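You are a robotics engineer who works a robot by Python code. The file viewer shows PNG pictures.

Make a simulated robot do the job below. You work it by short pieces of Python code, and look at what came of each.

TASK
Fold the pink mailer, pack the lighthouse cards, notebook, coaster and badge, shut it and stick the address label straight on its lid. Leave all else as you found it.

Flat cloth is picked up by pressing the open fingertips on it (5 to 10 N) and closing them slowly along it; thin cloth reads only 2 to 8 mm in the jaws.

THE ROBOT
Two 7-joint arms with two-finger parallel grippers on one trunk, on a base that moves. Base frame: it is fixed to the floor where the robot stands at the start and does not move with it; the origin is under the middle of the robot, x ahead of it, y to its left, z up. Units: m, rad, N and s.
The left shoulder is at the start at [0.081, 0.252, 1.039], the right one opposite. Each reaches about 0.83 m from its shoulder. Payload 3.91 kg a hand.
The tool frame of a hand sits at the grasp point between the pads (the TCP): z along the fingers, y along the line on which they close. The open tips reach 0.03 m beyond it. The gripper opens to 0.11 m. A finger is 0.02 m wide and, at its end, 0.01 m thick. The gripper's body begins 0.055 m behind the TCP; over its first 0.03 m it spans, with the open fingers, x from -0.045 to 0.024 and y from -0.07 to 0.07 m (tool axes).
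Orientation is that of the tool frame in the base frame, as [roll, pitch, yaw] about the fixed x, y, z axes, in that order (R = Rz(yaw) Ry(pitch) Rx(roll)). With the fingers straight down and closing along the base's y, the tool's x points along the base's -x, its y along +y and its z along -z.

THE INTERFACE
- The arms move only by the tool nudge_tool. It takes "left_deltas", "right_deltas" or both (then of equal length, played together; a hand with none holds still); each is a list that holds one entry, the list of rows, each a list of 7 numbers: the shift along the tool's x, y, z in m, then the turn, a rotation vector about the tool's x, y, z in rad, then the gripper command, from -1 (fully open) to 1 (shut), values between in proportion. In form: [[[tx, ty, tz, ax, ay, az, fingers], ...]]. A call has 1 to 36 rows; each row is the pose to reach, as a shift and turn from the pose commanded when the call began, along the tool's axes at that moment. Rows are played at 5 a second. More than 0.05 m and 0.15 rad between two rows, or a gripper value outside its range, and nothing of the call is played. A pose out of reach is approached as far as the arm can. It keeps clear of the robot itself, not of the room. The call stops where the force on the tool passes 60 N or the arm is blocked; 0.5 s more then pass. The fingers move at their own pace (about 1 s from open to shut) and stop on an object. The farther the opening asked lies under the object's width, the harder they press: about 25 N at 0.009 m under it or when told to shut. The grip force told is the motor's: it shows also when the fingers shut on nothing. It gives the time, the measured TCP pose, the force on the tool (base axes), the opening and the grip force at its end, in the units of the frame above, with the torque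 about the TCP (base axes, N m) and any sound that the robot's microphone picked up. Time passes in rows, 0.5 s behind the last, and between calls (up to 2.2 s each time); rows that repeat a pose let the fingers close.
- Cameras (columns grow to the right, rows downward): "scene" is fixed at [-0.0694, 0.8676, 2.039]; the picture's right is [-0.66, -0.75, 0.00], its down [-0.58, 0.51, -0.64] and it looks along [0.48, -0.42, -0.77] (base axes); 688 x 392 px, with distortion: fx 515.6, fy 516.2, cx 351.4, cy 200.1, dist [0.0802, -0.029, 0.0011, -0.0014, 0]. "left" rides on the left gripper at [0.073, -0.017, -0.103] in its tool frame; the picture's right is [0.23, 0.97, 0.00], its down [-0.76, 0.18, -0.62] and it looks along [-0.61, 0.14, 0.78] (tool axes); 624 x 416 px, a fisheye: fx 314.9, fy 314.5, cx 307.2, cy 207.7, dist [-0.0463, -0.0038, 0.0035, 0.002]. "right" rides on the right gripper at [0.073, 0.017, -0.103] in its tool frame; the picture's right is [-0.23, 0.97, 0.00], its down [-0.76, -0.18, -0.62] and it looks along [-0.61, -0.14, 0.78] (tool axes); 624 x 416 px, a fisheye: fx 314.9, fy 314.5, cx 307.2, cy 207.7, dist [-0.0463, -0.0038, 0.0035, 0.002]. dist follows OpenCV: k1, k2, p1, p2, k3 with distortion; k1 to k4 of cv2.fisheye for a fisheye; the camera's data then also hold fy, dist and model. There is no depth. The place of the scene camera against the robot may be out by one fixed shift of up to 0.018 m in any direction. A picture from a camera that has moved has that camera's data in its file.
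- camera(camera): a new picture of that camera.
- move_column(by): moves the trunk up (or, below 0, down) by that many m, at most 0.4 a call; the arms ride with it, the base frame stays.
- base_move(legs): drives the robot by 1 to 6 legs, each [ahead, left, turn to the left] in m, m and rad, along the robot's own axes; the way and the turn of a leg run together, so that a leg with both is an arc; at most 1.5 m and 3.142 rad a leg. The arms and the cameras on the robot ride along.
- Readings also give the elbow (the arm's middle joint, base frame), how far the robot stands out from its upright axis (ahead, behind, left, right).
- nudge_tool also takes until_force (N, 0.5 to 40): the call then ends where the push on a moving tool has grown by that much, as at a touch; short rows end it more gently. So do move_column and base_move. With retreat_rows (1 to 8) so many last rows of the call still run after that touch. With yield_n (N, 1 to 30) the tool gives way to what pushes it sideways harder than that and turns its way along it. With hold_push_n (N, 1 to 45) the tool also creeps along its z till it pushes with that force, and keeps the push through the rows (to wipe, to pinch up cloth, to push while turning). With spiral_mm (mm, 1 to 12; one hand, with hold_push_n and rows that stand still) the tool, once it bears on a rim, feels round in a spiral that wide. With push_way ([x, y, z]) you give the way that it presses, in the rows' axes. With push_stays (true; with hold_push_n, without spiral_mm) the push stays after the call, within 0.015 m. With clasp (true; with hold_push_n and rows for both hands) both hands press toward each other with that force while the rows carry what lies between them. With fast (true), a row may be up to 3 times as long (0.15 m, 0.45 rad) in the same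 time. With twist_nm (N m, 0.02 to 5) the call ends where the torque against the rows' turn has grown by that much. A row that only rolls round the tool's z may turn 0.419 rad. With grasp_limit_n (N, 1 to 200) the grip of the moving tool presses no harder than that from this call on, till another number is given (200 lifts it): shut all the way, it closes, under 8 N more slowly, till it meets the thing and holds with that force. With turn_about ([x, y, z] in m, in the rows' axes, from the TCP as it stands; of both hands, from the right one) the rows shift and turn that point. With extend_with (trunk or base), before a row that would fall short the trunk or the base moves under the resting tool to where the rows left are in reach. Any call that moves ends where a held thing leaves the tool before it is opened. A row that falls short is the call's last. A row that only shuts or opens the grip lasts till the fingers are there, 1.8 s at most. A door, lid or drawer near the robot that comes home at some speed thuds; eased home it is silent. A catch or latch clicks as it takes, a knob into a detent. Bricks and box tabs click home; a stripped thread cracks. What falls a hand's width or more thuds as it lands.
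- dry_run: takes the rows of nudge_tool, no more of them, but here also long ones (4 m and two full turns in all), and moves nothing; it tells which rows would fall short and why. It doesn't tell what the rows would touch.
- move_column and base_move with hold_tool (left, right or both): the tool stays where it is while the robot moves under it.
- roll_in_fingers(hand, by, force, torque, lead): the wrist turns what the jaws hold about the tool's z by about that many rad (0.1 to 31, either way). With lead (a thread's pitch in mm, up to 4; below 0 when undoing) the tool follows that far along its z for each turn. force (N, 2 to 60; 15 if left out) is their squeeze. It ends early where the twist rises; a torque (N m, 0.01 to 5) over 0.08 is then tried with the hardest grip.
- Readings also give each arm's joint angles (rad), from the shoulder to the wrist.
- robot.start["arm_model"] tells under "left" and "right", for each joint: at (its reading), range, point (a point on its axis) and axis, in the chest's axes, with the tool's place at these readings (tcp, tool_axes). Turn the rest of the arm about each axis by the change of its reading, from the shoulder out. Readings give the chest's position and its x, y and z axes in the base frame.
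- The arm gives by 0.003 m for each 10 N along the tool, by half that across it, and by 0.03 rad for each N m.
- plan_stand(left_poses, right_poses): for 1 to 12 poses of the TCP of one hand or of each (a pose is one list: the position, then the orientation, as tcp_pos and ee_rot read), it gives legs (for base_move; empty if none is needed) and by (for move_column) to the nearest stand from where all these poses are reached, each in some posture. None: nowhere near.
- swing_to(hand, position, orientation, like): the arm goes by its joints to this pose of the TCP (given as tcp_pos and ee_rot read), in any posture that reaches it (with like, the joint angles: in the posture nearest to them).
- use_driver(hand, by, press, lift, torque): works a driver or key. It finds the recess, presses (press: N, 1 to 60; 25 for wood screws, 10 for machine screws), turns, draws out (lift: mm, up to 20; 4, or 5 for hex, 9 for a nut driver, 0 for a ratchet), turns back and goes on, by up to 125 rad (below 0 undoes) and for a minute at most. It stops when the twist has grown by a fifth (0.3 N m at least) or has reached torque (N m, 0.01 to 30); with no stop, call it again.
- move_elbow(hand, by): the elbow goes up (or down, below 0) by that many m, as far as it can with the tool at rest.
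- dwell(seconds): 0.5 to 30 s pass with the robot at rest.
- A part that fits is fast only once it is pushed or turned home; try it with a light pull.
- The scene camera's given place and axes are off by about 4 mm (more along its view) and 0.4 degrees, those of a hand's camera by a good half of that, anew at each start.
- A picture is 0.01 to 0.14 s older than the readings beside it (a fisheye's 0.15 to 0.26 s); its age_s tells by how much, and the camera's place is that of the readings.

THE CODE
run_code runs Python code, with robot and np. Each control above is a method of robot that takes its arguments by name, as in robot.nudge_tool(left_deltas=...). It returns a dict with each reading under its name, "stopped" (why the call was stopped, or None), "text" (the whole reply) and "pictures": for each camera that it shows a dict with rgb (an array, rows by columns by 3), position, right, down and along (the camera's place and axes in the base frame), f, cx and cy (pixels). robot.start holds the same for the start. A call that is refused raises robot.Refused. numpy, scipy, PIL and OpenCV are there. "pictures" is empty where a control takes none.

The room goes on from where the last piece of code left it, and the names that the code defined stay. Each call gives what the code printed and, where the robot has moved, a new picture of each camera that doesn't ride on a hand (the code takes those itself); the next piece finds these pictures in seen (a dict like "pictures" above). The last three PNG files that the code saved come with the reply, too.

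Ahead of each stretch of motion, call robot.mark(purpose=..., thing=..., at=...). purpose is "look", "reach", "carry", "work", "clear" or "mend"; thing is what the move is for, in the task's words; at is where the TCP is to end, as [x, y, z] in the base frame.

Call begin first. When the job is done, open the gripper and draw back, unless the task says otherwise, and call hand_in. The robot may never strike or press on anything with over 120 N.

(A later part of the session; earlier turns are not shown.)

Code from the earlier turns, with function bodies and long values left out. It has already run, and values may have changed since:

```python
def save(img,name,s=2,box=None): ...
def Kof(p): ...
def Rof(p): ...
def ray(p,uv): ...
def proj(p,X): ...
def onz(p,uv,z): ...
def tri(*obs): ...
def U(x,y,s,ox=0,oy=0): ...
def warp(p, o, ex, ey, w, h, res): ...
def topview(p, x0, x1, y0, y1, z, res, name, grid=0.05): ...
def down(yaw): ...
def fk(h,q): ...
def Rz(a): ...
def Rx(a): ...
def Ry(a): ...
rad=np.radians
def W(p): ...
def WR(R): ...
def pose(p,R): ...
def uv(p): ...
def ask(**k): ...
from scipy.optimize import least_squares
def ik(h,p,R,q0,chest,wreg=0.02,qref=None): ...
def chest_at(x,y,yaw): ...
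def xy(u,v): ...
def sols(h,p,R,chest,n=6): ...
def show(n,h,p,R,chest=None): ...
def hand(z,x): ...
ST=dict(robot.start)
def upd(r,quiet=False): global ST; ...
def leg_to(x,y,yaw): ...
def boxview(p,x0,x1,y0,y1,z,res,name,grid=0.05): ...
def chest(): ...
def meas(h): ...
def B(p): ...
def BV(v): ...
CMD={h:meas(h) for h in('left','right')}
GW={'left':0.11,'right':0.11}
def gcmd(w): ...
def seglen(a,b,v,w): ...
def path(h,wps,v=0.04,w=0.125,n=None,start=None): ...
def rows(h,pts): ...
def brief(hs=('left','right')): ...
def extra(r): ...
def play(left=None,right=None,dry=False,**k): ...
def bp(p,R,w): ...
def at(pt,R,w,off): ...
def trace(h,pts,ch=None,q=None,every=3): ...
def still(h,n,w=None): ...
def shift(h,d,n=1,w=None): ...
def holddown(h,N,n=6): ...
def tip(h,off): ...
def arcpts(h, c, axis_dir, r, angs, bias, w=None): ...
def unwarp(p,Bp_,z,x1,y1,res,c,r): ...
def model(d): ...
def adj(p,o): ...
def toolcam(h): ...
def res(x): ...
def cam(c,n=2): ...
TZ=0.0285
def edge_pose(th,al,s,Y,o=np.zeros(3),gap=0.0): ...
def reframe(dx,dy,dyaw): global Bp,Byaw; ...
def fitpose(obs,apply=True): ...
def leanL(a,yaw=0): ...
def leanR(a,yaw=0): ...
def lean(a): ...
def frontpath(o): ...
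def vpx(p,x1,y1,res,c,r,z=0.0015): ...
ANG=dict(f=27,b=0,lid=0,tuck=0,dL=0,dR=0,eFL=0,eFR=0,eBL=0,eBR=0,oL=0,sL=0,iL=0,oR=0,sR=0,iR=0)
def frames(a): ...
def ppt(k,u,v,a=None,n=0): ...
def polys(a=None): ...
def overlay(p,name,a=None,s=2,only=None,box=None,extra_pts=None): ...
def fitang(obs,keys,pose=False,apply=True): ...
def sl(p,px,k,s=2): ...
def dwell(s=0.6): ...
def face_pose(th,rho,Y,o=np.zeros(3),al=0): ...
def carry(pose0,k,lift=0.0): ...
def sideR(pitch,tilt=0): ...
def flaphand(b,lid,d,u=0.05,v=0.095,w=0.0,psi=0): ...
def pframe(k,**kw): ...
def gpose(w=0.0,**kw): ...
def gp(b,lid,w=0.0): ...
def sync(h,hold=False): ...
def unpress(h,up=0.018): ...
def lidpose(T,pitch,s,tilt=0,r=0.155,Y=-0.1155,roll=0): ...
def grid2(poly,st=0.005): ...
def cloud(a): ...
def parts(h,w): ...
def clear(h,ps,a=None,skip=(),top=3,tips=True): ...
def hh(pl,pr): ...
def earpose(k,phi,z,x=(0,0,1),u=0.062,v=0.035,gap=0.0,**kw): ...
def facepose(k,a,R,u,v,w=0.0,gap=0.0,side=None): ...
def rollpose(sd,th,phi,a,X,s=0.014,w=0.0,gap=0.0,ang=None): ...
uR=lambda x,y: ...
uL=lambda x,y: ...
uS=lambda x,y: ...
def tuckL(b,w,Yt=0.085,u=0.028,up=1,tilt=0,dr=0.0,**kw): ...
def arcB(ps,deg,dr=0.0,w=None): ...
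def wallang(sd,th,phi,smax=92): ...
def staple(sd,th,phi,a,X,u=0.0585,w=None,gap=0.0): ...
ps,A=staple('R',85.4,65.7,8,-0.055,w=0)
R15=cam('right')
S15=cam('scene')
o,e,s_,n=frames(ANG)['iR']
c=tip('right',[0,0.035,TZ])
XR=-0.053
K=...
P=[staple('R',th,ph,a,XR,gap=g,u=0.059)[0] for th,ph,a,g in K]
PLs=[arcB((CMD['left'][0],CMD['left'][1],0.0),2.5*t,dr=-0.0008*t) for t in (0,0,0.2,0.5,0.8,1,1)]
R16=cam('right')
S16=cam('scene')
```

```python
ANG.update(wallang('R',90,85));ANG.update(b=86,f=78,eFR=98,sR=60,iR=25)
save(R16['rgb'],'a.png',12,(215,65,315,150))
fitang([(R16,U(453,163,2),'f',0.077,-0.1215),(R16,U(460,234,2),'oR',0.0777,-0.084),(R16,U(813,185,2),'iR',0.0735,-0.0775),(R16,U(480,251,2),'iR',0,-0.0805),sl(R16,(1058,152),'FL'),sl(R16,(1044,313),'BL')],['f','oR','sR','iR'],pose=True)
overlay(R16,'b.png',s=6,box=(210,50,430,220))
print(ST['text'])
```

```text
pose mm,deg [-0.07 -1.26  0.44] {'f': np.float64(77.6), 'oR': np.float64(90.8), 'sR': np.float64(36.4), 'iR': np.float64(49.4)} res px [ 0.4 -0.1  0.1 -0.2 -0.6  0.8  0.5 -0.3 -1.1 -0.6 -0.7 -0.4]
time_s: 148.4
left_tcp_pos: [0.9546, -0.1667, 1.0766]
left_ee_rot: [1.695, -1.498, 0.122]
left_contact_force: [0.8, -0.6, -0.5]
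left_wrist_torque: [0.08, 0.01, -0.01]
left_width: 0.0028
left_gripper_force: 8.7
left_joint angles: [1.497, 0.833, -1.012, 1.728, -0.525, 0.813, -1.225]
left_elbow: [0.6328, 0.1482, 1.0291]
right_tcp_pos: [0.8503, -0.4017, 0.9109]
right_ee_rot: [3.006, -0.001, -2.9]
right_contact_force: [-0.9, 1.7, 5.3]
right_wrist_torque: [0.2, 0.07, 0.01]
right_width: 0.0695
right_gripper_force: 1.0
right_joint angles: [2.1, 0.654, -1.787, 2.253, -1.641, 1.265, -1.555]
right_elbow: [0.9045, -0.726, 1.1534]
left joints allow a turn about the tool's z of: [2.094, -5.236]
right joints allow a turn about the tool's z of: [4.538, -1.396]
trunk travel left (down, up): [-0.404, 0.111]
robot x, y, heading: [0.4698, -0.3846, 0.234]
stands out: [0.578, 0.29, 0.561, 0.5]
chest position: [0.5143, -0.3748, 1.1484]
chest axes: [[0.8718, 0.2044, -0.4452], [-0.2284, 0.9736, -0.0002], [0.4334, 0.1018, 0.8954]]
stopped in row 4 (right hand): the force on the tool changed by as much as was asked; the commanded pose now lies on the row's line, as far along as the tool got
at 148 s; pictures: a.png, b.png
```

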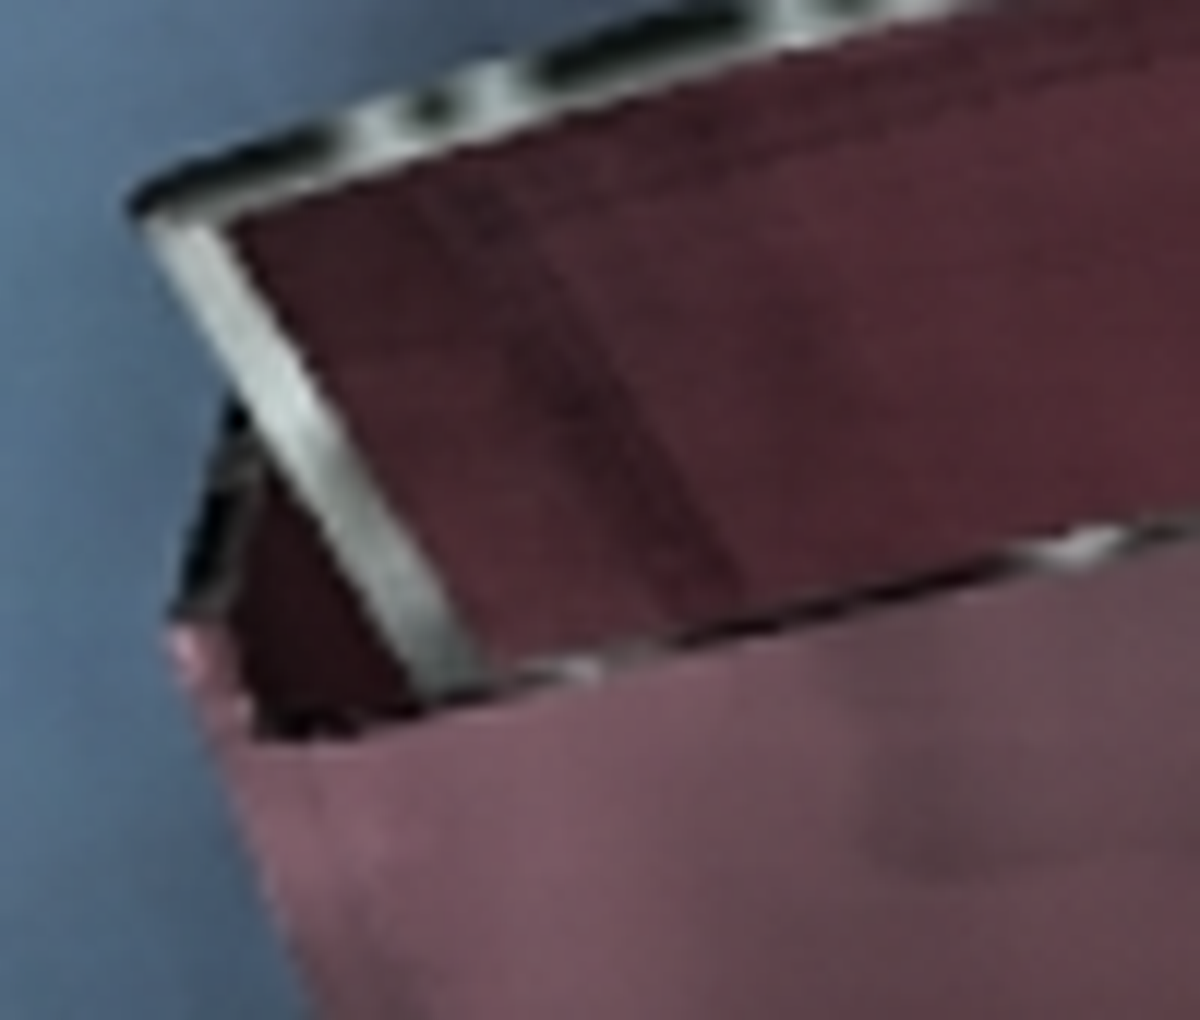

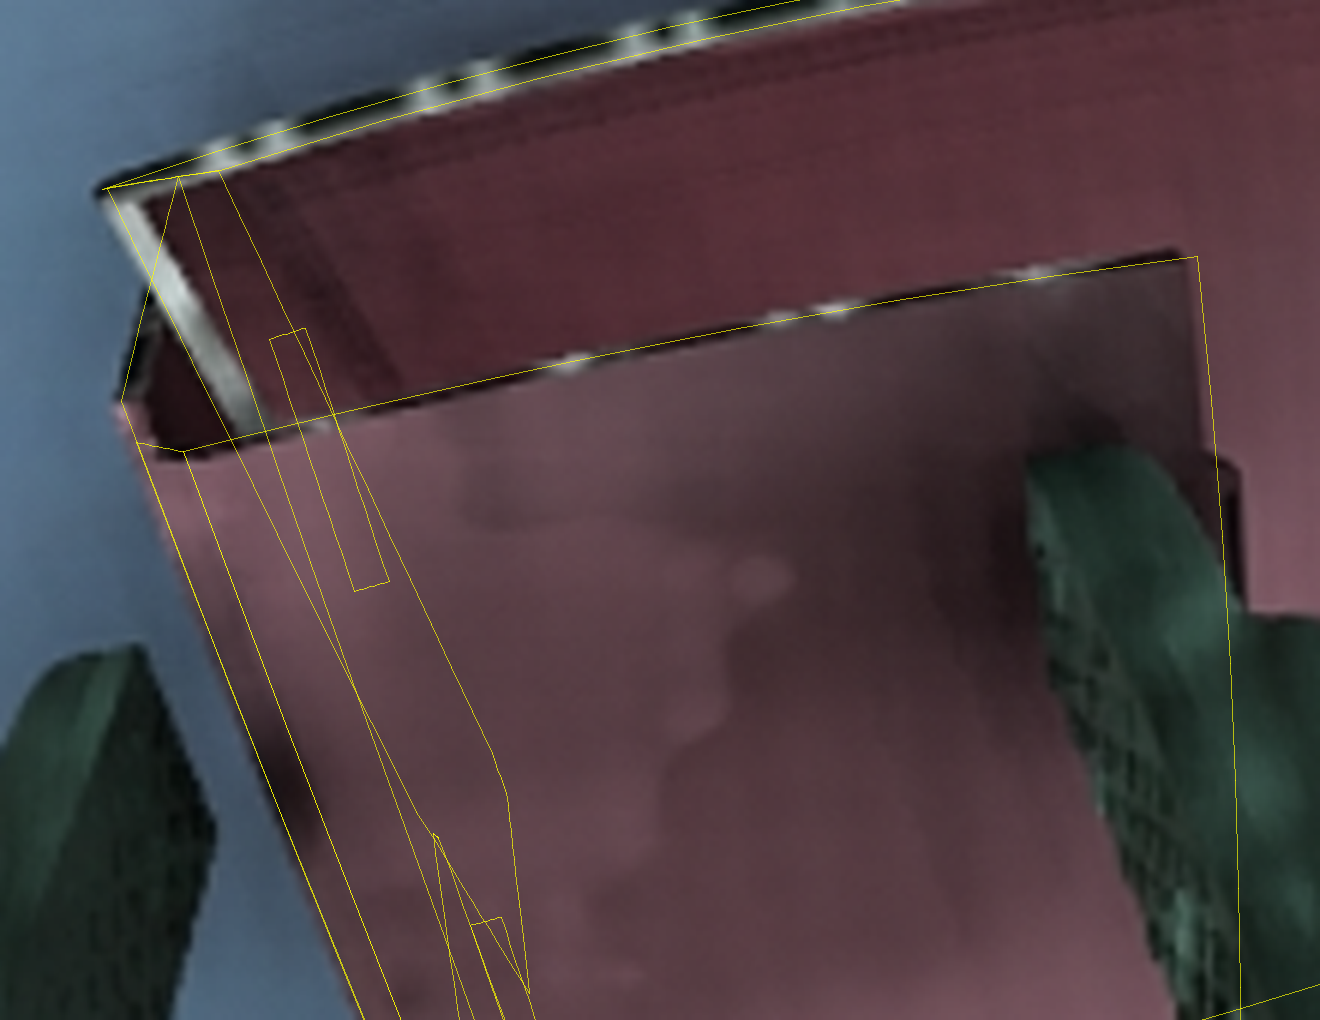

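```python
ANG.update(eFR=101)
sync('right');w0=ST['right_width'];P1=tip('right',[0,w0/2,TZ]);print('P1',P1,'outer',tip('right',[0,-w0/2,TZ]),'cmd-meas',BV(CMD['right'][0]-meas('right')[0]))
print('corners',ppt('f',0.07,-0.1215,n=-0.0012),ppt('oR',0.07,-0.084,n=-0.0012),'ear top',ppt('eFR',0.056,0.0715))
def diag(P,gam,a,w,tau=0): 
    R=Rz(rad(-gam))@leanR(a)@Ry(rad(tau)); return at(P,R,w,[0,w/2,TZ])
for tau in(0,8,-8):
  print('tau',tau)
  wp=[diag(P1,20,10,0.083,tau/2),diag(P1,40,13.5,0.085,tau),diag(P1,36,14.5,0.069,tau)]
  P=path('right',wp,start=(*CMD['right'],w0));trace('right',P,every=2)
  for p in wp: print(B(p[0]+p[1]@[0,-p[2]/2,TZ]),B(p[0]+p[1]@[0,0,-0.195]),clear('right',p,skip=('iR',)))
play(right=path('right',[diag(P1,20,10,0.083),diag(P1,40,13.5,0.085),diag(P1,36,14.5,0.069)],start=(*CMD['right'],w0)),dry=True)
```

```text
P1 [-0.0541 -0.06    0.0859] outer [-0.0545 -0.1289  0.0765] cmd-meas [ 0.0001 -0.0002 -0.0015]
corners [-0.0994 -0.1215  0.0693] [-0.084  -0.1264  0.0712] ear top [-0.0449 -0.1108  0.0829]
tau 0
   0 [ 2.1   0.68 -1.79  2.29 -1.67  1.26 -1.43] err 0.0000 elbowB [-0.09 -0.43  0.35]
   2 [ 2.08  0.7  -1.79  2.35 -1.74  1.25 -1.15] err 0.0000 elbowB [-0.09 -0.44  0.35]
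   4 [ 2.06  0.69 -1.79  2.42 -1.85  1.26 -0.84] err 0.0000 elbowB [-0.09 -0.44  0.34]
   6 [ 2.05  0.69 -1.78  2.43 -1.9   1.25 -0.74] err 0.0000 elbowB [-0.09 -0.44  0.34]
[-0.082  -0.1368  0.0714] [-0.0813 -0.1349  0.2988] tip-/oR 9 tip-/sR 12 tip-/eFR 12
[-0.1072 -0.1234  0.066 ] [-0.1142 -0.1317  0.2933] tip-/f 7 tip-/eFR 7 fin-/f 13
[-0.0933 -0.1141  0.0686] [-0.1066 -0.1323  0.2936] tip-/eFR -5 tip-/f -5 tip-/oR 4
tau 8
   0 [ 2.09  0.68 -1.78  2.27 -1.65  1.25 -1.45] err 0.0000 elbowB [-0.09 -0.43  0.35]
   2 [ 2.08  0.71 -1.78  2.31 -1.66  1.23 -1.23] err 0.0000 elbowB [-0.09 -0.44  0.34]
   4 [ 2.05  0.74 -1.77  2.37 -1.73  1.19 -0.98] err 0.0000 elbowB [-0.1  -0.45  0.34]
   6 [ 2.03  0.76 -1.76  2.37 -1.76  1.15 -0.92] err 0.0000 elbowB [-0.1  -0.45  0.33]
[-0.082  -0.1368  0.0714] [-0.0666 -0.1402  0.2982] tip-/oR 9 tip-/sR 12 tip-/eFR 12
[-0.1072 -0.1234  0.066 ] [-0.09   -0.1513  0.2911] tip-/eFR 7 tip-/f 7 fin-/f 12
[-0.0933 -0.1141  0.0686] [-0.0811 -0.1502  0.2915] tip-/eFR -5 tip-/f -5 tip-/oR 2
tau -8
   0 [ 2.1   0.67 -1.79  2.3  -1.7   1.26 -1.4 ] err 0.0000 elbowB [-0.08 -0.43  0.35]
   2 [ 2.09  0.68 -1.8   2.39 -1.82  1.28 -1.07] err 0.0000 elbowB [-0.09 -0.43  0.35]
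   4 [ 2.07  0.63 -1.81  2.46 -1.95  1.35 -0.72] err 0.0000 elbowB [-0.08 -0.42  0.34]
   6 [ 2.06  0.6  -1.81  2.47 -2.02  1.38 -0.58] err 0.0000 elbowB [-0.07 -0.41  0.34]
[-0.082  -0.1368  0.0714] [-0.0959 -0.1295  0.2982] tip-/oR 9 tip-/sR 12 tip-/eFR 12
[-0.1072 -0.1234  0.066 ] [-0.1377 -0.1113  0.2911] tip-/eFR 7 tip-/f 7 fin-/f 13
[-0.0933 -0.1141  0.0686] [-0.1314 -0.1136  0.2915] tip-/eFR -5 tip-/f -5 tip-/oR 4
7 rows: every row is in reach
at 148 s; pictures: scene
```

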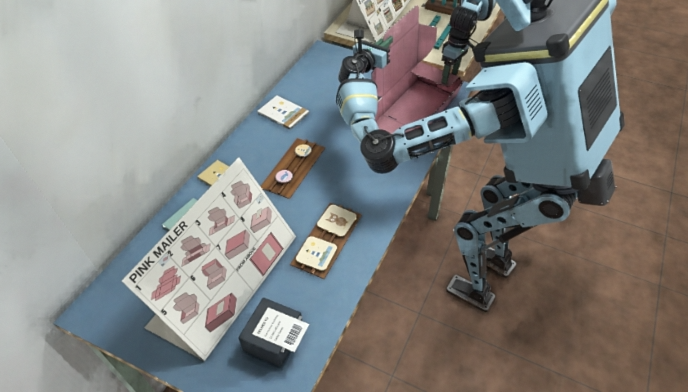

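```python
def two(P,E):
    f=least_squares(lambda x:Rz(rad(-x[0]))@leanR(x[1])@[-0.0095,-x[2]/1000,0]-(np.array(E)-P),[40,10,70]);return f.x[0],f.x[1],f.x[2]/1000
E0=[-0.107,-0.1145,0.070];E1=[-0.0875,-0.1145,0.0705]
print(two(P1,E0),two(P1,E1))
wp=[diag(P1,12,9,0.081),diag(P1,30,10.5,0.085),diag(P1,44,11.5,0.083),diag(P1,*two(P1,E0))]
GW['right']=w0
P=path('right',wp,w=0.12)+[diag(P1,*two(P1,np.array(E0)+(np.array(E1)-E0)*t)) for t in(0.25,0.5,0.75,1)]
for p in P: print(round(p[2],4),B(p[0]+p[1]@[0,p[2]/2,TZ]),B(p[0]+p[1]@[-0.0095,-p[2]/2,TZ]),clear('right',p,skip=('iR',),top=2))
trace('right',P);play(right=P,dry=True)
```

```text
(np.float64(51.367936834217254), np.float64(11.886130428851915), np.float64(0.07699776858626703)) (np.float64(40.09069031997014), np.float64(13.661582857292101), np.float64(0.06503096386990422))
0.0758 [-0.0544 -0.061   0.0852] [-0.0537 -0.1365  0.074 ] tip-/oR 9 tip-/sR 9
0.0812 [-0.054  -0.06    0.0859] [-0.0629 -0.1403  0.0731] tip-/oR 10 tip-/sR 11
0.0827 [-0.0539 -0.0597  0.0859] [-0.0721 -0.1397  0.0721] tip-/oR 9 tip-/sR 11
0.0841 [-0.0541 -0.0597  0.0858] [-0.0816 -0.1384  0.071 ] tip-/eFR 8 tip-/f 8
0.0847 [-0.0542 -0.0605  0.0858] [-0.0905 -0.1359  0.0702] tip-/eFR 7 tip-/f 7
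0.0838 [-0.0544 -0.0604  0.0858] [-0.0983 -0.1306  0.0696] tip-/f 6 tip-/eFR 6
0.0822 [-0.0541 -0.0602  0.0858] [-0.1043 -0.1239  0.0694] tip-/f 5 tip-/eFR 5
0.077 [-0.0541 -0.06    0.0859] [-0.107  -0.1145  0.07  ] tip-/f 7 tip-/eFR 10
0.0737 [-0.0541 -0.06    0.0859] [-0.1021 -0.1145  0.0701] tip-/f 2 tip-/eFR 6
0.0706 [-0.0541 -0.06    0.0859] [-0.0972 -0.1145  0.0703] tip-/f -2 tip-/eFR 3
0.0677 [-0.0541 -0.06    0.0859] [-0.0924 -0.1145  0.0704] tip-/f -5 tip-/eFR -1
0.065 [-0.0541 -0.06    0.0859] [-0.0875 -0.1145  0.0705] tip-/f -5 tip-/eFR -2
   0 [ 2.1   0.68 -1.79  2.29 -1.67  1.26 -1.43] err 0.0000 elbowB [-0.09 -0.43  0.35]
   3 [ 2.08  0.69 -1.79  2.37 -1.78  1.26 -0.99] err 0.0000 elbowB [-0.09 -0.44  0.34]
   6 [ 2.05  0.64 -1.78  2.43 -1.88  1.32 -0.54] err 0.0000 elbowB [-0.08 -0.42  0.34]
   9 [ 2.05  0.63 -1.78  2.43 -1.91  1.32 -0.51] err 0.0002 elbowB [-0.08 -0.42  0.34]
   11 [ 2.06  0.66 -1.78  2.42 -1.9   1.28 -0.65] err 0.0000 elbowB [-0.08 -0.43  0.34]
12 rows: every row is in reach
at 148 s; pictures: scene
```

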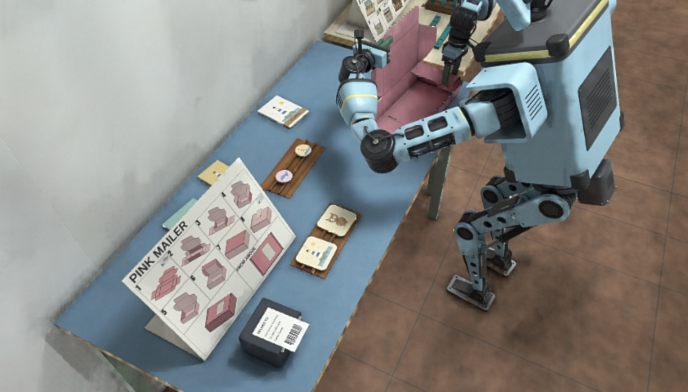

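```python
P=[diag(P1,g,a,w) for g,a,w in((5,8.4,0.076),(11.5,9,0.083),(18,9.5,0.083),(25,10,0.083),(32,10.5,0.083),(39,11,0.083),(45.5,11.5,0.083))]
P+=[diag(P1,*two(P1,np.array(E0)+(np.array(E1)-E0)*t)) for t in(0,0.27,0.6,1)]
for p in P: print(round(p[2],4),clear('right',p,skip=('iR',),top=1),end='; ')
robot.mark(purpose='work',thing='pink mailer: stand the front wall up so its ear goes under the inner wall',at=list(map(float,P[-1][0])))
play(right=P);brief(['left'])
R17=cam('right');S17=cam('scene');ANG.update(f=87,eFR=90,sR=60,iR=25);overlay(R17,'b.png');save(R17['rgb'],'a.png',5,(180,10,440,210))
```

```text
0.076 tip-/oR 8; 0.083 tip-/oR 12; 0.083 tip-/oR 10; 0.083 tip-/eFR 8; 0.083 tip-/eFR 5; 0.083 tip-/eFR 5; 0.083 tip-/f 6; 0.077 tip-/f 7; 0.0734 tip-/f 2; 0.0694 tip-/f -3; 0.065 tip-/f -5;   >> right joints allow a turn about the tool's z of: [3.84, -2.443]
t 151.6 stopped None
right tcpB [-0.0797 -0.0912  0.1043] zB [ 0.154  0.159 -0.975] F_B [ 0.  -0.2  1.2] T_B [ 0.09 -0.02 -0.06] w 0.0656 gf 0.2 q [ 2.06  0.65 -1.79  2.42 -1.9   1.3  -0.63] elb z 1.1408 err mm [-0.9 -1.8 -1.6]
left tcpB [0.1045 0.1042 0.2753] zB [ 0.002 -1.    -0.008] F_B [ 0.3  0.1 -0.2] T_B [-0.06 -0.03  0.08] w 0.0028 gf 8.2 q [ 1.5   0.83 -1.01  1.73 -0.52  0.81 -1.23] elb z 1.0291 err mm [0.1 0.2 0.2]
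at 152 s; pictures: scene, b.png, a.png
```

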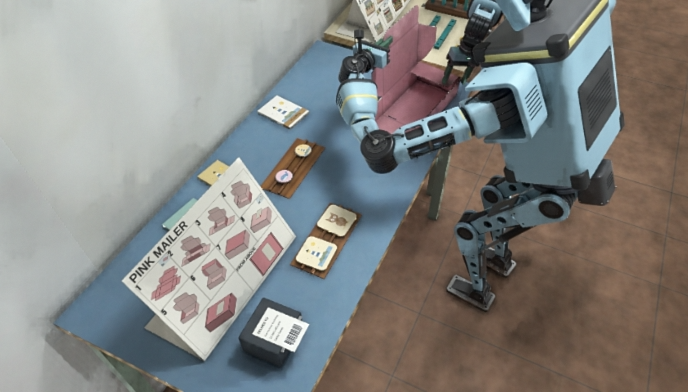

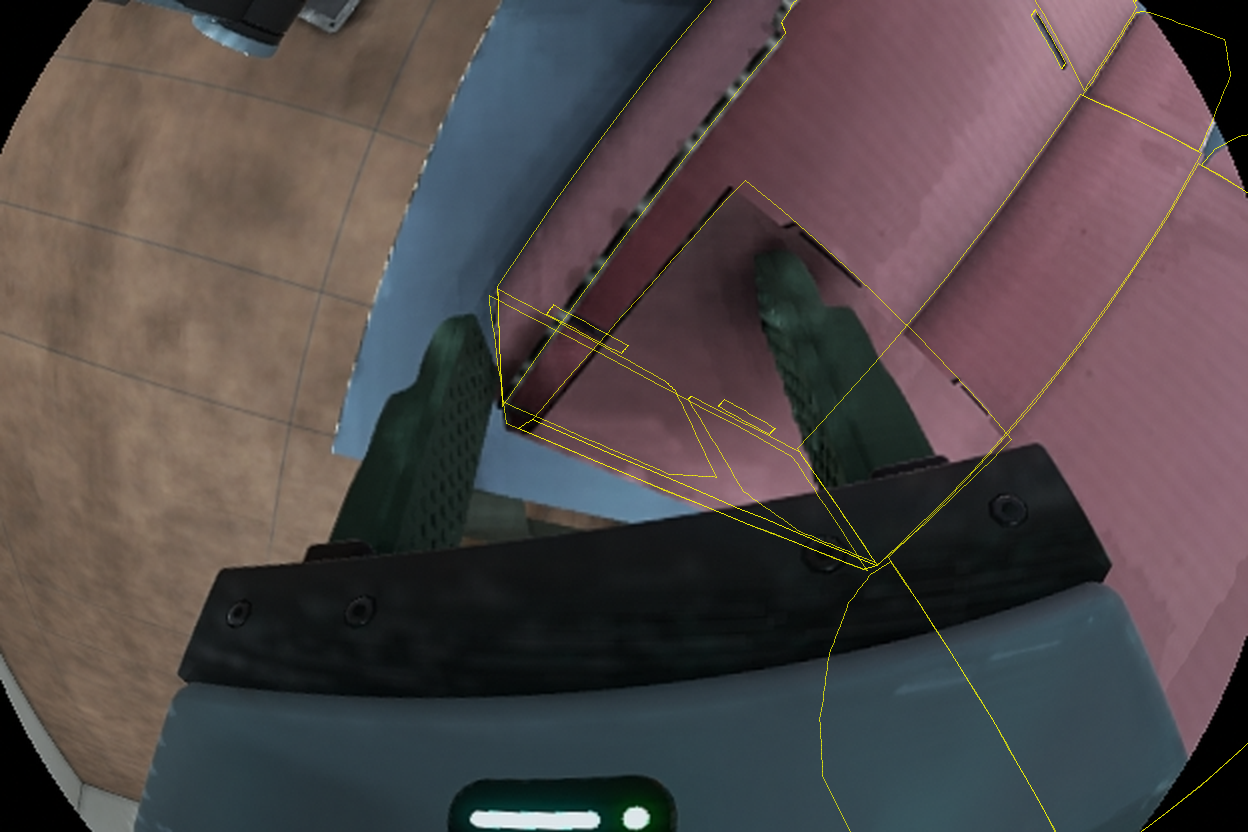

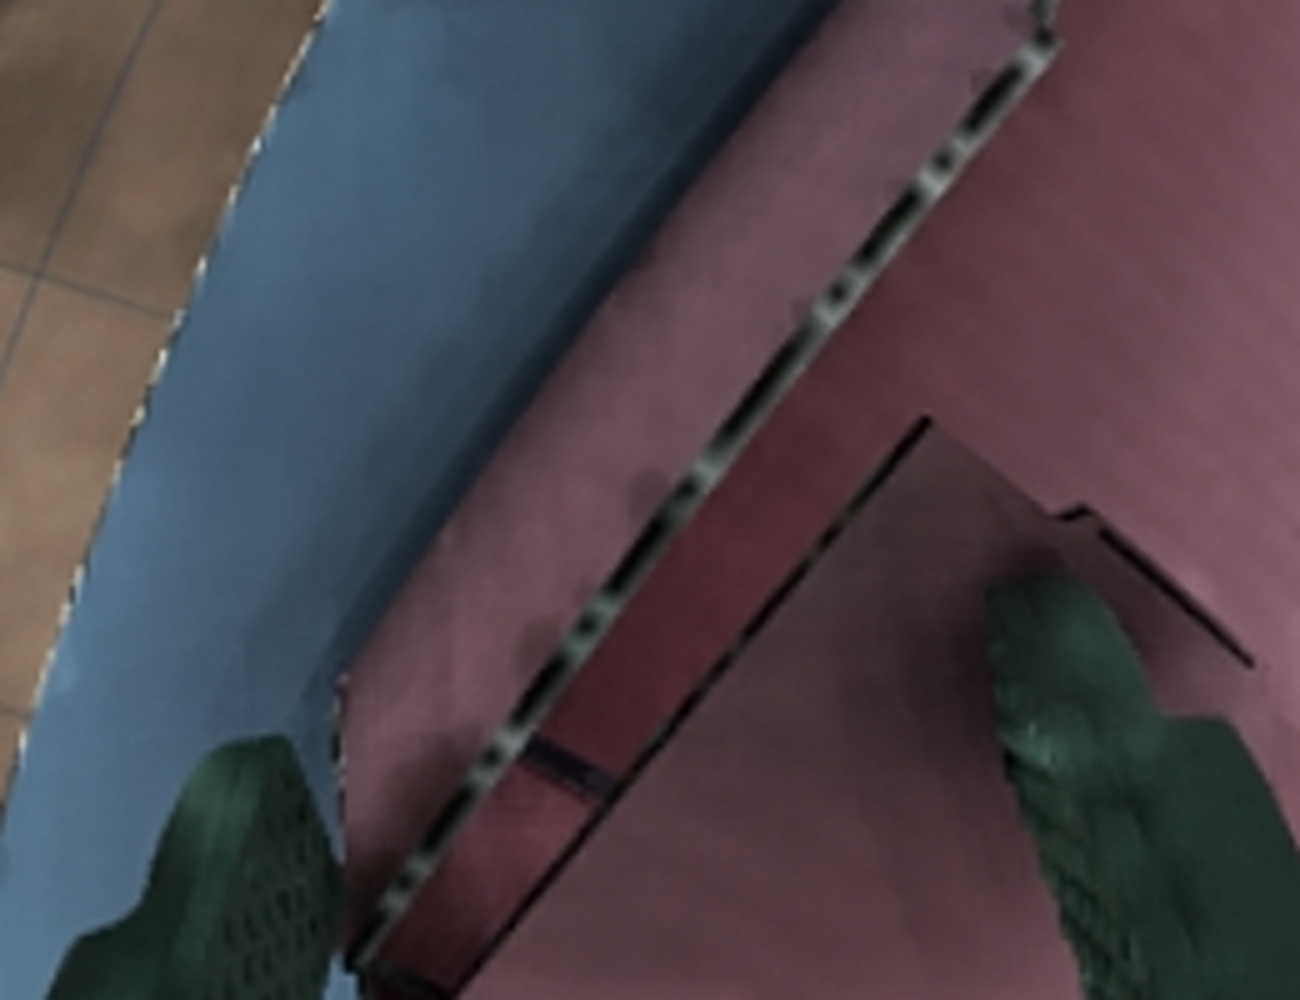

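```python
u5=lambda x,y:U(x,y,5,180,10)
fitang([(R17,u5(355,965),'f',0.077,-0.1215),(R17,u5(1048,42),'f',0.077,-0.0105),(R17,u5(343,675),'oR',0,-0.084),(R17,u5(928,420),'iR',0.0735,-0.0775),(R17,U(525,430,2),'iR',0,-0.0805),(R17,U(1009,436,2),'iR',0.0735,0.0775),sl(R17,(1050,40),'BL')],['f','oR','sR','iR'],pose=True)
sync('right');w0=ST['right_width'];P1=tip('right',[0,w0/2,TZ]);E=tip('right',[-0.0095,-w0/2,TZ]);print(P1,E)
o,e,s_,n=frames(ANG)['iR'];print('u,v,n',(P1-o)@e,(P1-o)@s_,(P1-o)@n)
overlay(R17,'b.png')
```

```text
pose mm,deg [-0.74  0.43  0.42] {'f': np.float64(86.8), 'oR': np.float64(90.9), 'sR': np.float64(38.5), 'iR': np.float64(49.3)} res px [ 0.1  0.5  1.9 -2.6 -3.9  3.4  0.1  0.1  2.6 -0.4 -2.1  1.7 -0.7 -1.7]
[-0.0544 -0.0622  0.0837] [-0.0887 -0.1171  0.0694]
u,v,n 0.05845777809540134 -0.054449561989102724 0.0016316877885168629
at 152 s; pictures: b.png
```

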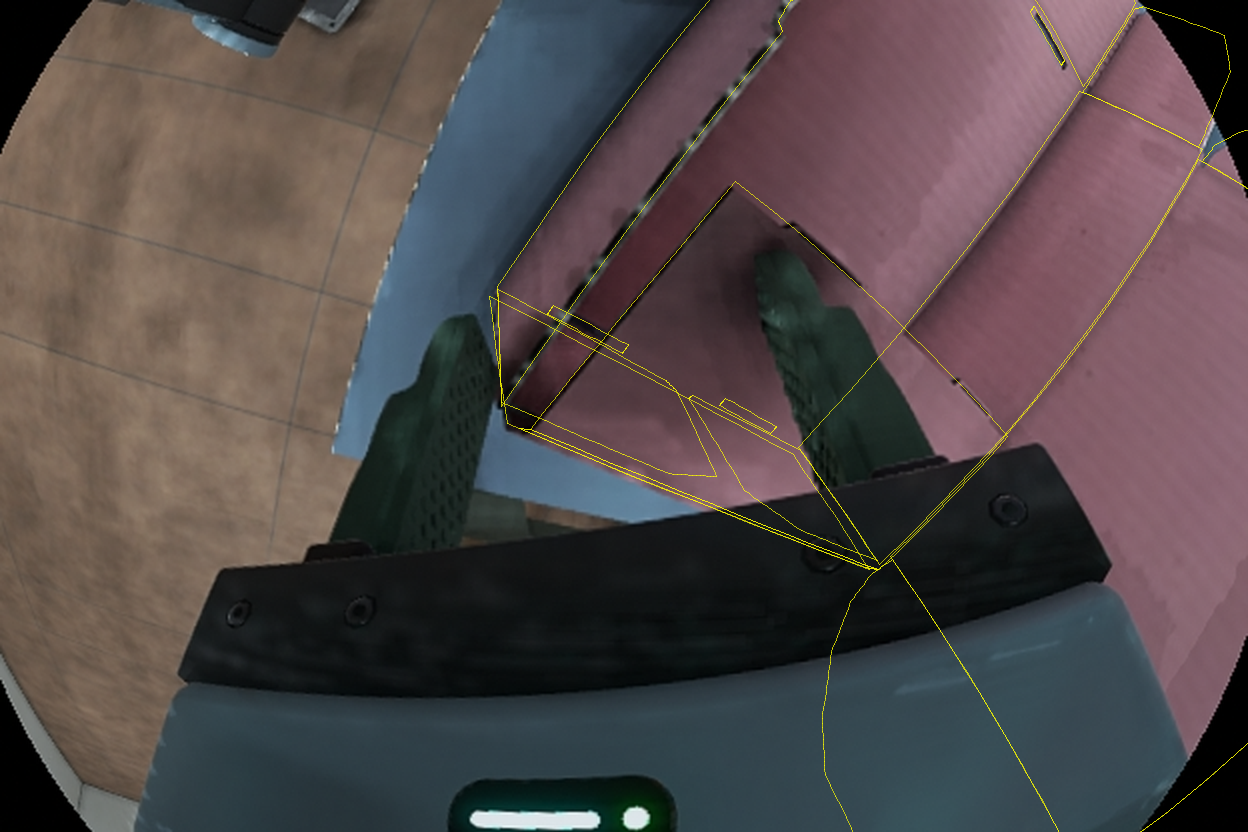

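```python
C=tip('right',[-0.0095,w0/2,TZ]);print('C u,v,n',(C-o)@e,(C-o)@s_,(C-o)@n)
uC,vC,nC=(C-o)@e,(C-o)@s_,(C-o)@n
def corner(phi,w,a,Et):
    A=dict(ANG,oR=90.5,sR=ANG['sR']+(phi-87.8)*0.8,iR=ANG['iR']+(phi-87.8)*0.2);Cp=ppt('iR',uC,vC,A,0.0005)
    d=np.array(Et)[:2]-Cp[:2];Ex=Et[0]-Cp[0];D=w*np.cos(rad(a));g=np.degrees(np.arcsin(-Ex/D))
    R=Rz(rad(-g))@leanR(a);ps=at(Cp,R,w,[-0.0095,w/2,TZ]);print(phi,round(g,1),Cp,B(ps[0]+ps[1]@[-0.0095,-w/2,TZ]));return ps,A
GW['right']=0.065
P=[corner(ph,w,a,[xe,0])[0] for ph,w,a,xe in((92,0.065,11.5,-0.0885),(97,0.065,9,-0.088),(103,0.0617,7,-0.0875),(110,0.0617,5.5,-0.087),(118,0.0583,4.5,-0.0868))]
A=corner(118,0.0583,4.5,[-0.0868,0])[1]
robot.mark(purpose='work',thing='pink mailer: roll the right inner wall over the ears',at=list(map(float,P[-1][0])))
play(right=P,until_force=10);brief(['left'])
R18=cam('right');ANG.update(A);overlay(R18,'b.png');save(R18['rgb'],'a.png',5,(200,60,460,260))
```

```text
C u,v,n 0.05227763270480023 -0.047239765369719196 0.0013584925137444044
92 40.4 [-0.0472 -0.0687  0.0811] [-0.0885 -0.1173  0.0681]
97 39.4 [-0.0472 -0.0688  0.0762] [-0.088  -0.1184  0.066 ]
103 41.1 [-0.0472 -0.0695  0.0704] [-0.0875 -0.1157  0.0629]
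110 40.3 [-0.0472 -0.0711  0.0638] [-0.087  -0.1179  0.0579]
118 42.9 [-0.0472 -0.0738  0.0565] [-0.0868 -0.1164  0.0519]
118 42.9 [-0.0472 -0.0738  0.0565] [-0.0868 -0.1164  0.0519]
  >> right joints allow a turn about the tool's z of: [3.84, -2.269]
t 153.4 stopped None
right tcpB [-0.0762 -0.0892  0.0852] zB [ 0.049  0.058 -0.997] F_B [-0.8 -0.2  2.8] T_B [ 0.04 -0.04  0.  ] w 0.0587 gf 0.5 q [ 2.04  0.57 -1.8   2.31 -1.78  1.35 -0.65] elb z 1.1345 err mm [-0.7  1.   2.6]
left tcpB [0.1059 0.1029 0.2753] zB [-0.008 -1.    -0.008] F_B [-0.2  0.4 -0.7] T_B [-0.02 -0.01  0.07] w 0.0028 gf 8.8 q [ 1.5   0.83 -1.01  1.73 -0.52  0.81 -1.23] elb z 1.0291 err mm [0.  0.1 0.2]
at 153 s; pictures: scene, b.png, a.png
```

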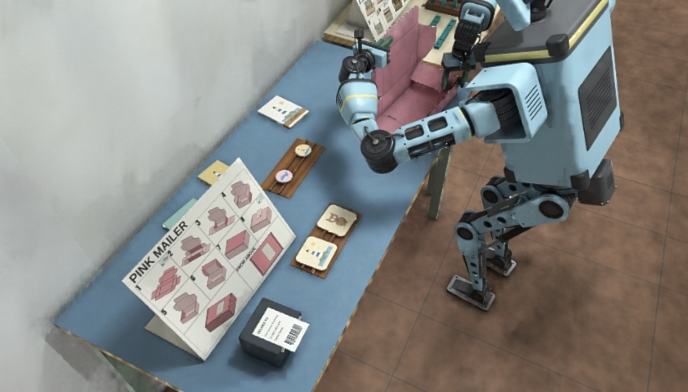

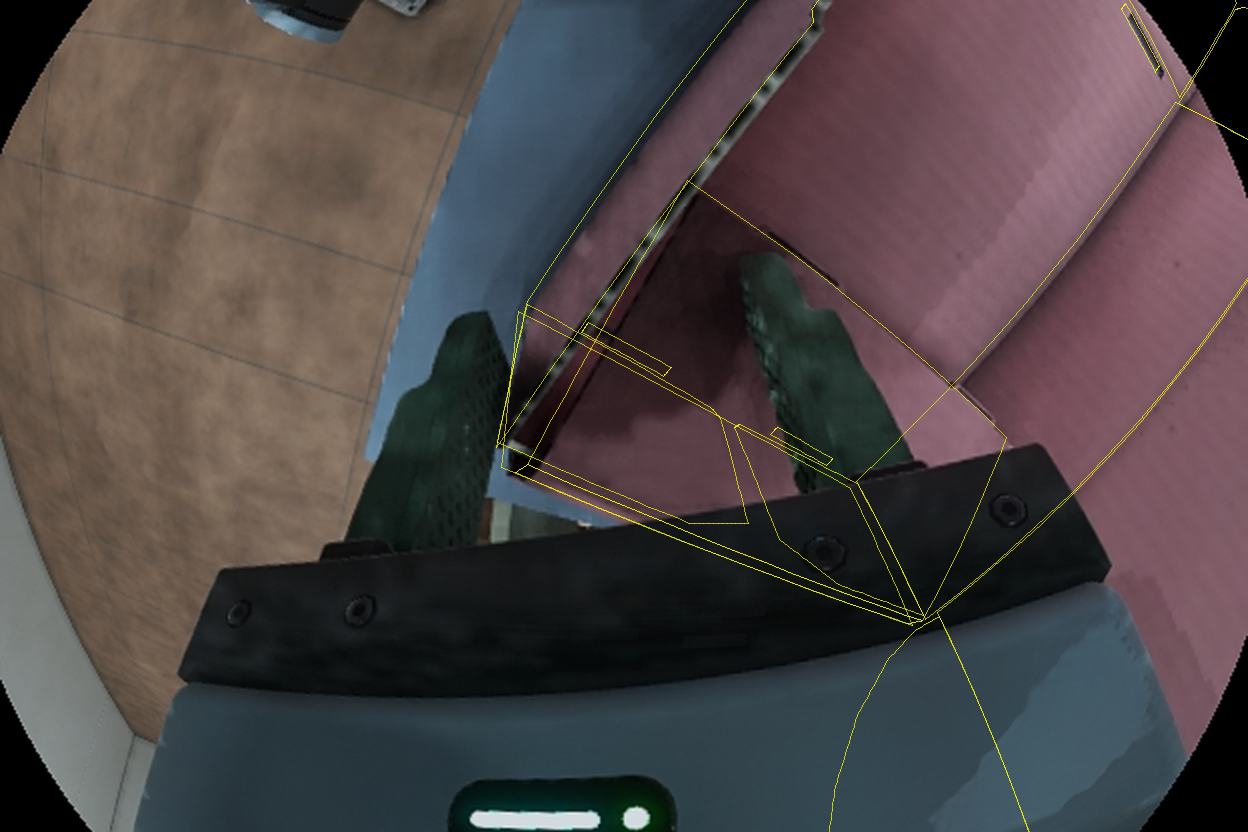

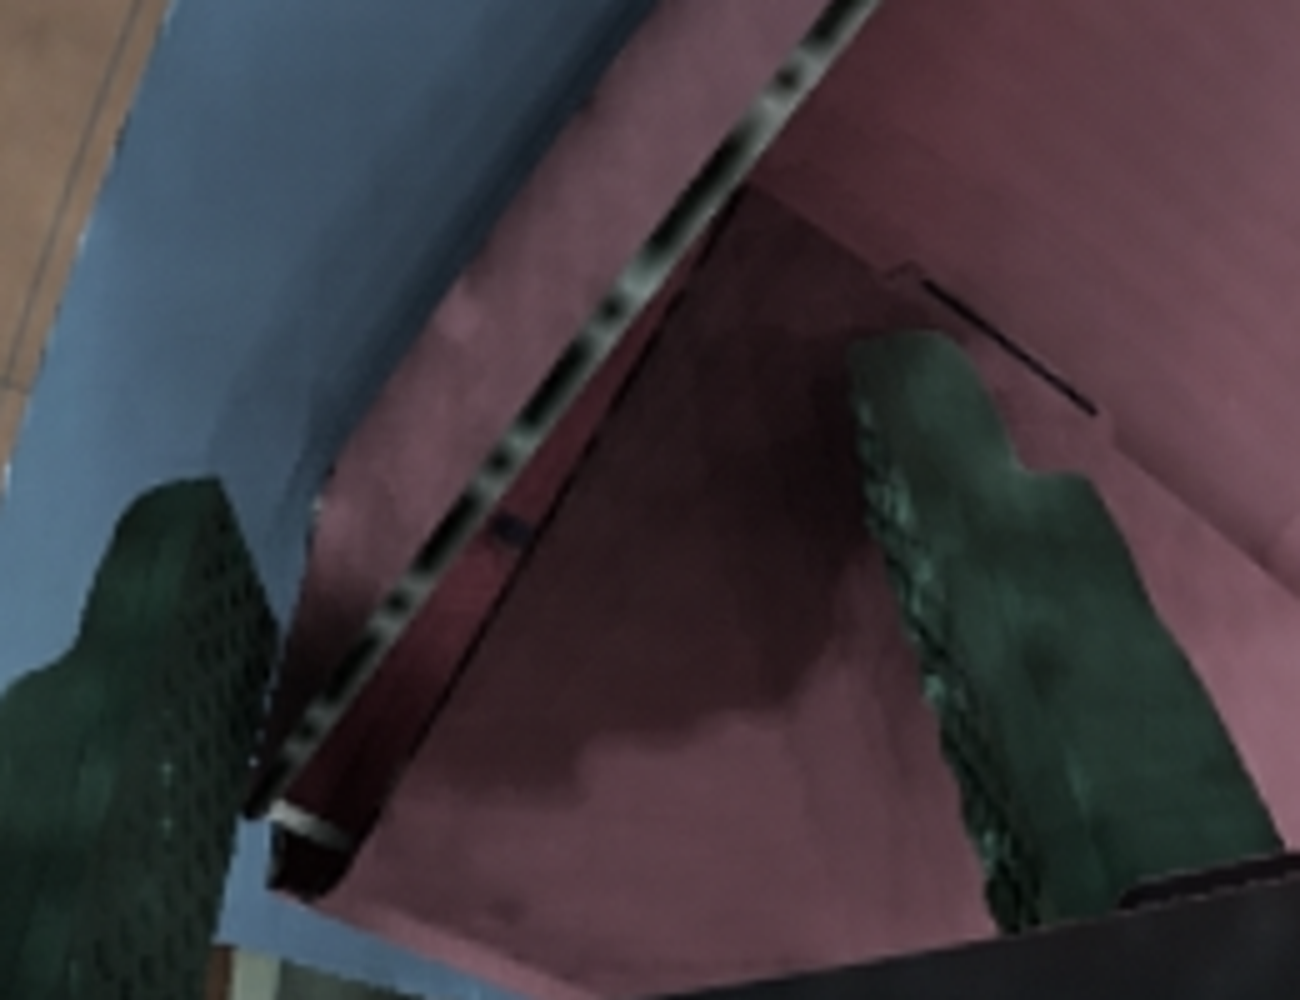

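```python
u5=lambda x,y:U(x,y,5,200,60)
fitang([(R18,u5(256,810),'f',0.077,-0.1215),(R18,U(821,30,2),'f',0.077,-0.0105),(R18,u5(316,510),'oR',0,-0.084),(R18,u5(275,885),'oR',0.0777,-0.084),(R18,u5(746,186),'iR',0.0735,-0.0775),(R18,u5(352,868),'iR',0,-0.0805),(R18,U(1005,438,2),'iR',0.0735,0.0775),sl(R18,(1146,46),'BL')],['f','oR','sR','iR'],pose=True)
sync('right');w0=ST['right_width'];C=tip('right',[-0.0095,w0/2,TZ]);E=tip('right',[-0.0095,-w0/2,TZ]);print(C,E)
o,e,s_,n=frames(ANG)['iR'];print('u,v,n',(C-o)@e,(C-o)@s_,(C-o)@n,o)
overlay(R18,'b.png');print(B(meas('left')[0]))
```

```text
pose mm,deg [ 3.92 -0.39 -0.2 ] {'f': np.float64(85.2), 'oR': np.float64(90.0), 'sR': np.float64(82.4), 'iR': np.float64(36.0)} res px [-0.3  3.  -0.6 -0.7  0.7 -3.8  1.9  0.7 -1.4 -0.8  0.  -0.9  0.4  2.4 -0.4  0.5]
[-0.0516 -0.0725  0.059 ] [-0.0915 -0.1153  0.0545]
u,v,n 0.051273916357136844 -0.05157452955888557 -0.003989011812392325 [ 0.     -0.1195  0.0798]
[0.1016 0.1037 0.2753]
at 153 s; pictures: b.png
```

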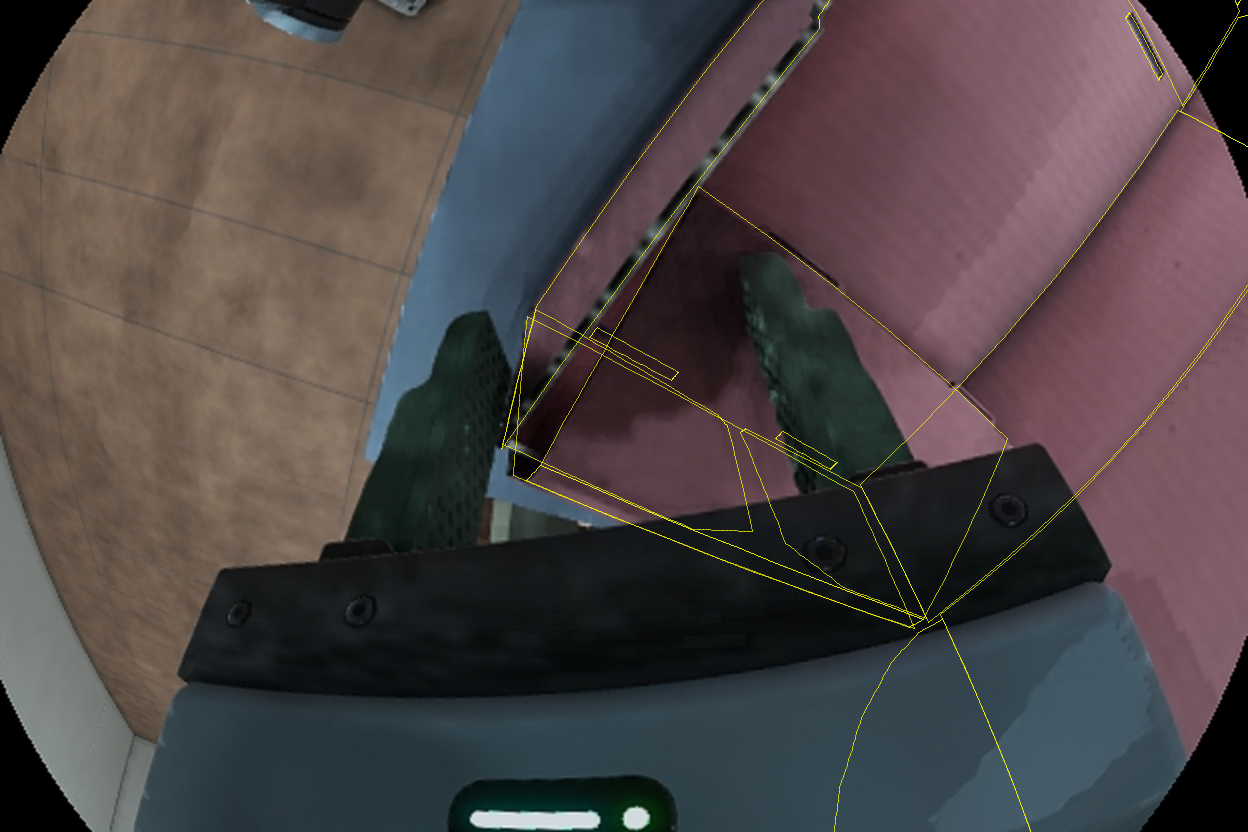

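```python
reframe(-0.001,0,0);C=tip('right',[-0.0095,w0/2,TZ]);GW['right']=w0
def cpose(Cp,g,a,w): return at(Cp,Rz(rad(-g))@leanR(a),w,[-0.0095,w/2,TZ])
Cc=C+[0,0,-0.0007]
P=[cpose(Cc,g,4.5,w) for g,w in((42,0.066),(38,0.073),(31,0.073),(23.5,0.073),(16,0.073),(9,0.068),(3,0.062),(0,0.058))]
for p in P: print(clear('right',p,skip=('iR',),top=1),end='; ')
uC=0.0515
for ph in(126,134,142,150,158,165):
    Cp=np.array([C[0],-0.1195+uC*np.sin(rad(ph))+0.001,0.0805+uC*np.cos(rad(ph))+0.001]);a=4.5*(165-ph)/47
    w=Cp[1]+0.1278;P.append(cpose(Cp,0,a,w));print(ph,Cp,round(w,4))
robot.mark(purpose='work',thing='pink mailer: press the right inner wall out against the ears',at=list(map(float,P[-1][0])))
play(right=P[:8]);
if not ST['stopped']: play(right=P[8:],until_force=12)
brief(['left'])
R19=cam('right');ANG.update(sR=85,iR=80,oR=90);overlay(R19,'b.png');save(R19['rgb'],'a.png',5,(200,60,460,260))
```

```text
fin-/f 5; tip-/eFR 10; tip-/oR 9; tip-/oR 9; tip-/oR 11; tip-/oR 9; tip-/oR 6; tip-/oR 3; 126 [-0.0506 -0.0768  0.0512] 0.051
134 [-0.0506 -0.0815  0.0457] 0.0463
142 [-0.0506 -0.0868  0.0409] 0.041
150 [-0.0506 -0.0927  0.0369] 0.035
158 [-0.0506 -0.0992  0.0338] 0.0286
165 [-0.0506 -0.1052  0.0318] 0.0226
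  >> right joints allow a turn about the tool's z of: [4.538, -1.396]
t 155.5 stopped None
right tcpB [-0.0615 -0.1046  0.0846] zB [ 0.001  0.082 -0.997] F_B [-1.1  0.2  2.2] T_B [0.08 0.01 0.04] w 0.0582 gf 0.1 q [ 2.06  0.63 -1.84  2.24 -1.71  1.28 -1.54] elb z 1.1448 err mm [-1.4 -1.   0.2]
  >> right joints allow a turn about the tool's z of: [4.538, -1.396]
  >> stopped in row 3 (right hand): the force on the tool changed by as much as was asked; the commanded pose now lies on the row's line, as far along as the tool got
t 156.7 stopped stopped in row 3 (right hand): the force on the tool changed by as much as was asked; the commanded pose now lies on the row's line, as far along as the tool got
right tcpB [-0.0612 -0.105   0.0748] zB [-0.001  0.054 -0.999] F_B [-0.3 -0.8 -0.6] T_B [ 0.02  0.08 -0.06] w 0.0421 gf 2.1 q [ 2.04  0.61 -1.85  2.23 -1.73  1.29 -1.53] elb z 1.1395 err mm [0. 0. 0.]
left tcpB [0.1025 0.1032 0.2766] zB [-0.01 -1.   -0.01] F_B [-0.2  0.9  0. ] T_B [ 0.03 -0.04  0.01] w 0.0028 gf 9.0 q [ 1.49  0.83 -1.01  1.72 -0.52  0.82 -1.24] elb z 1.0332 err mm [-0.1 -0.4  1.5]
at 157 s; pictures: scene, b.png, a.png
```

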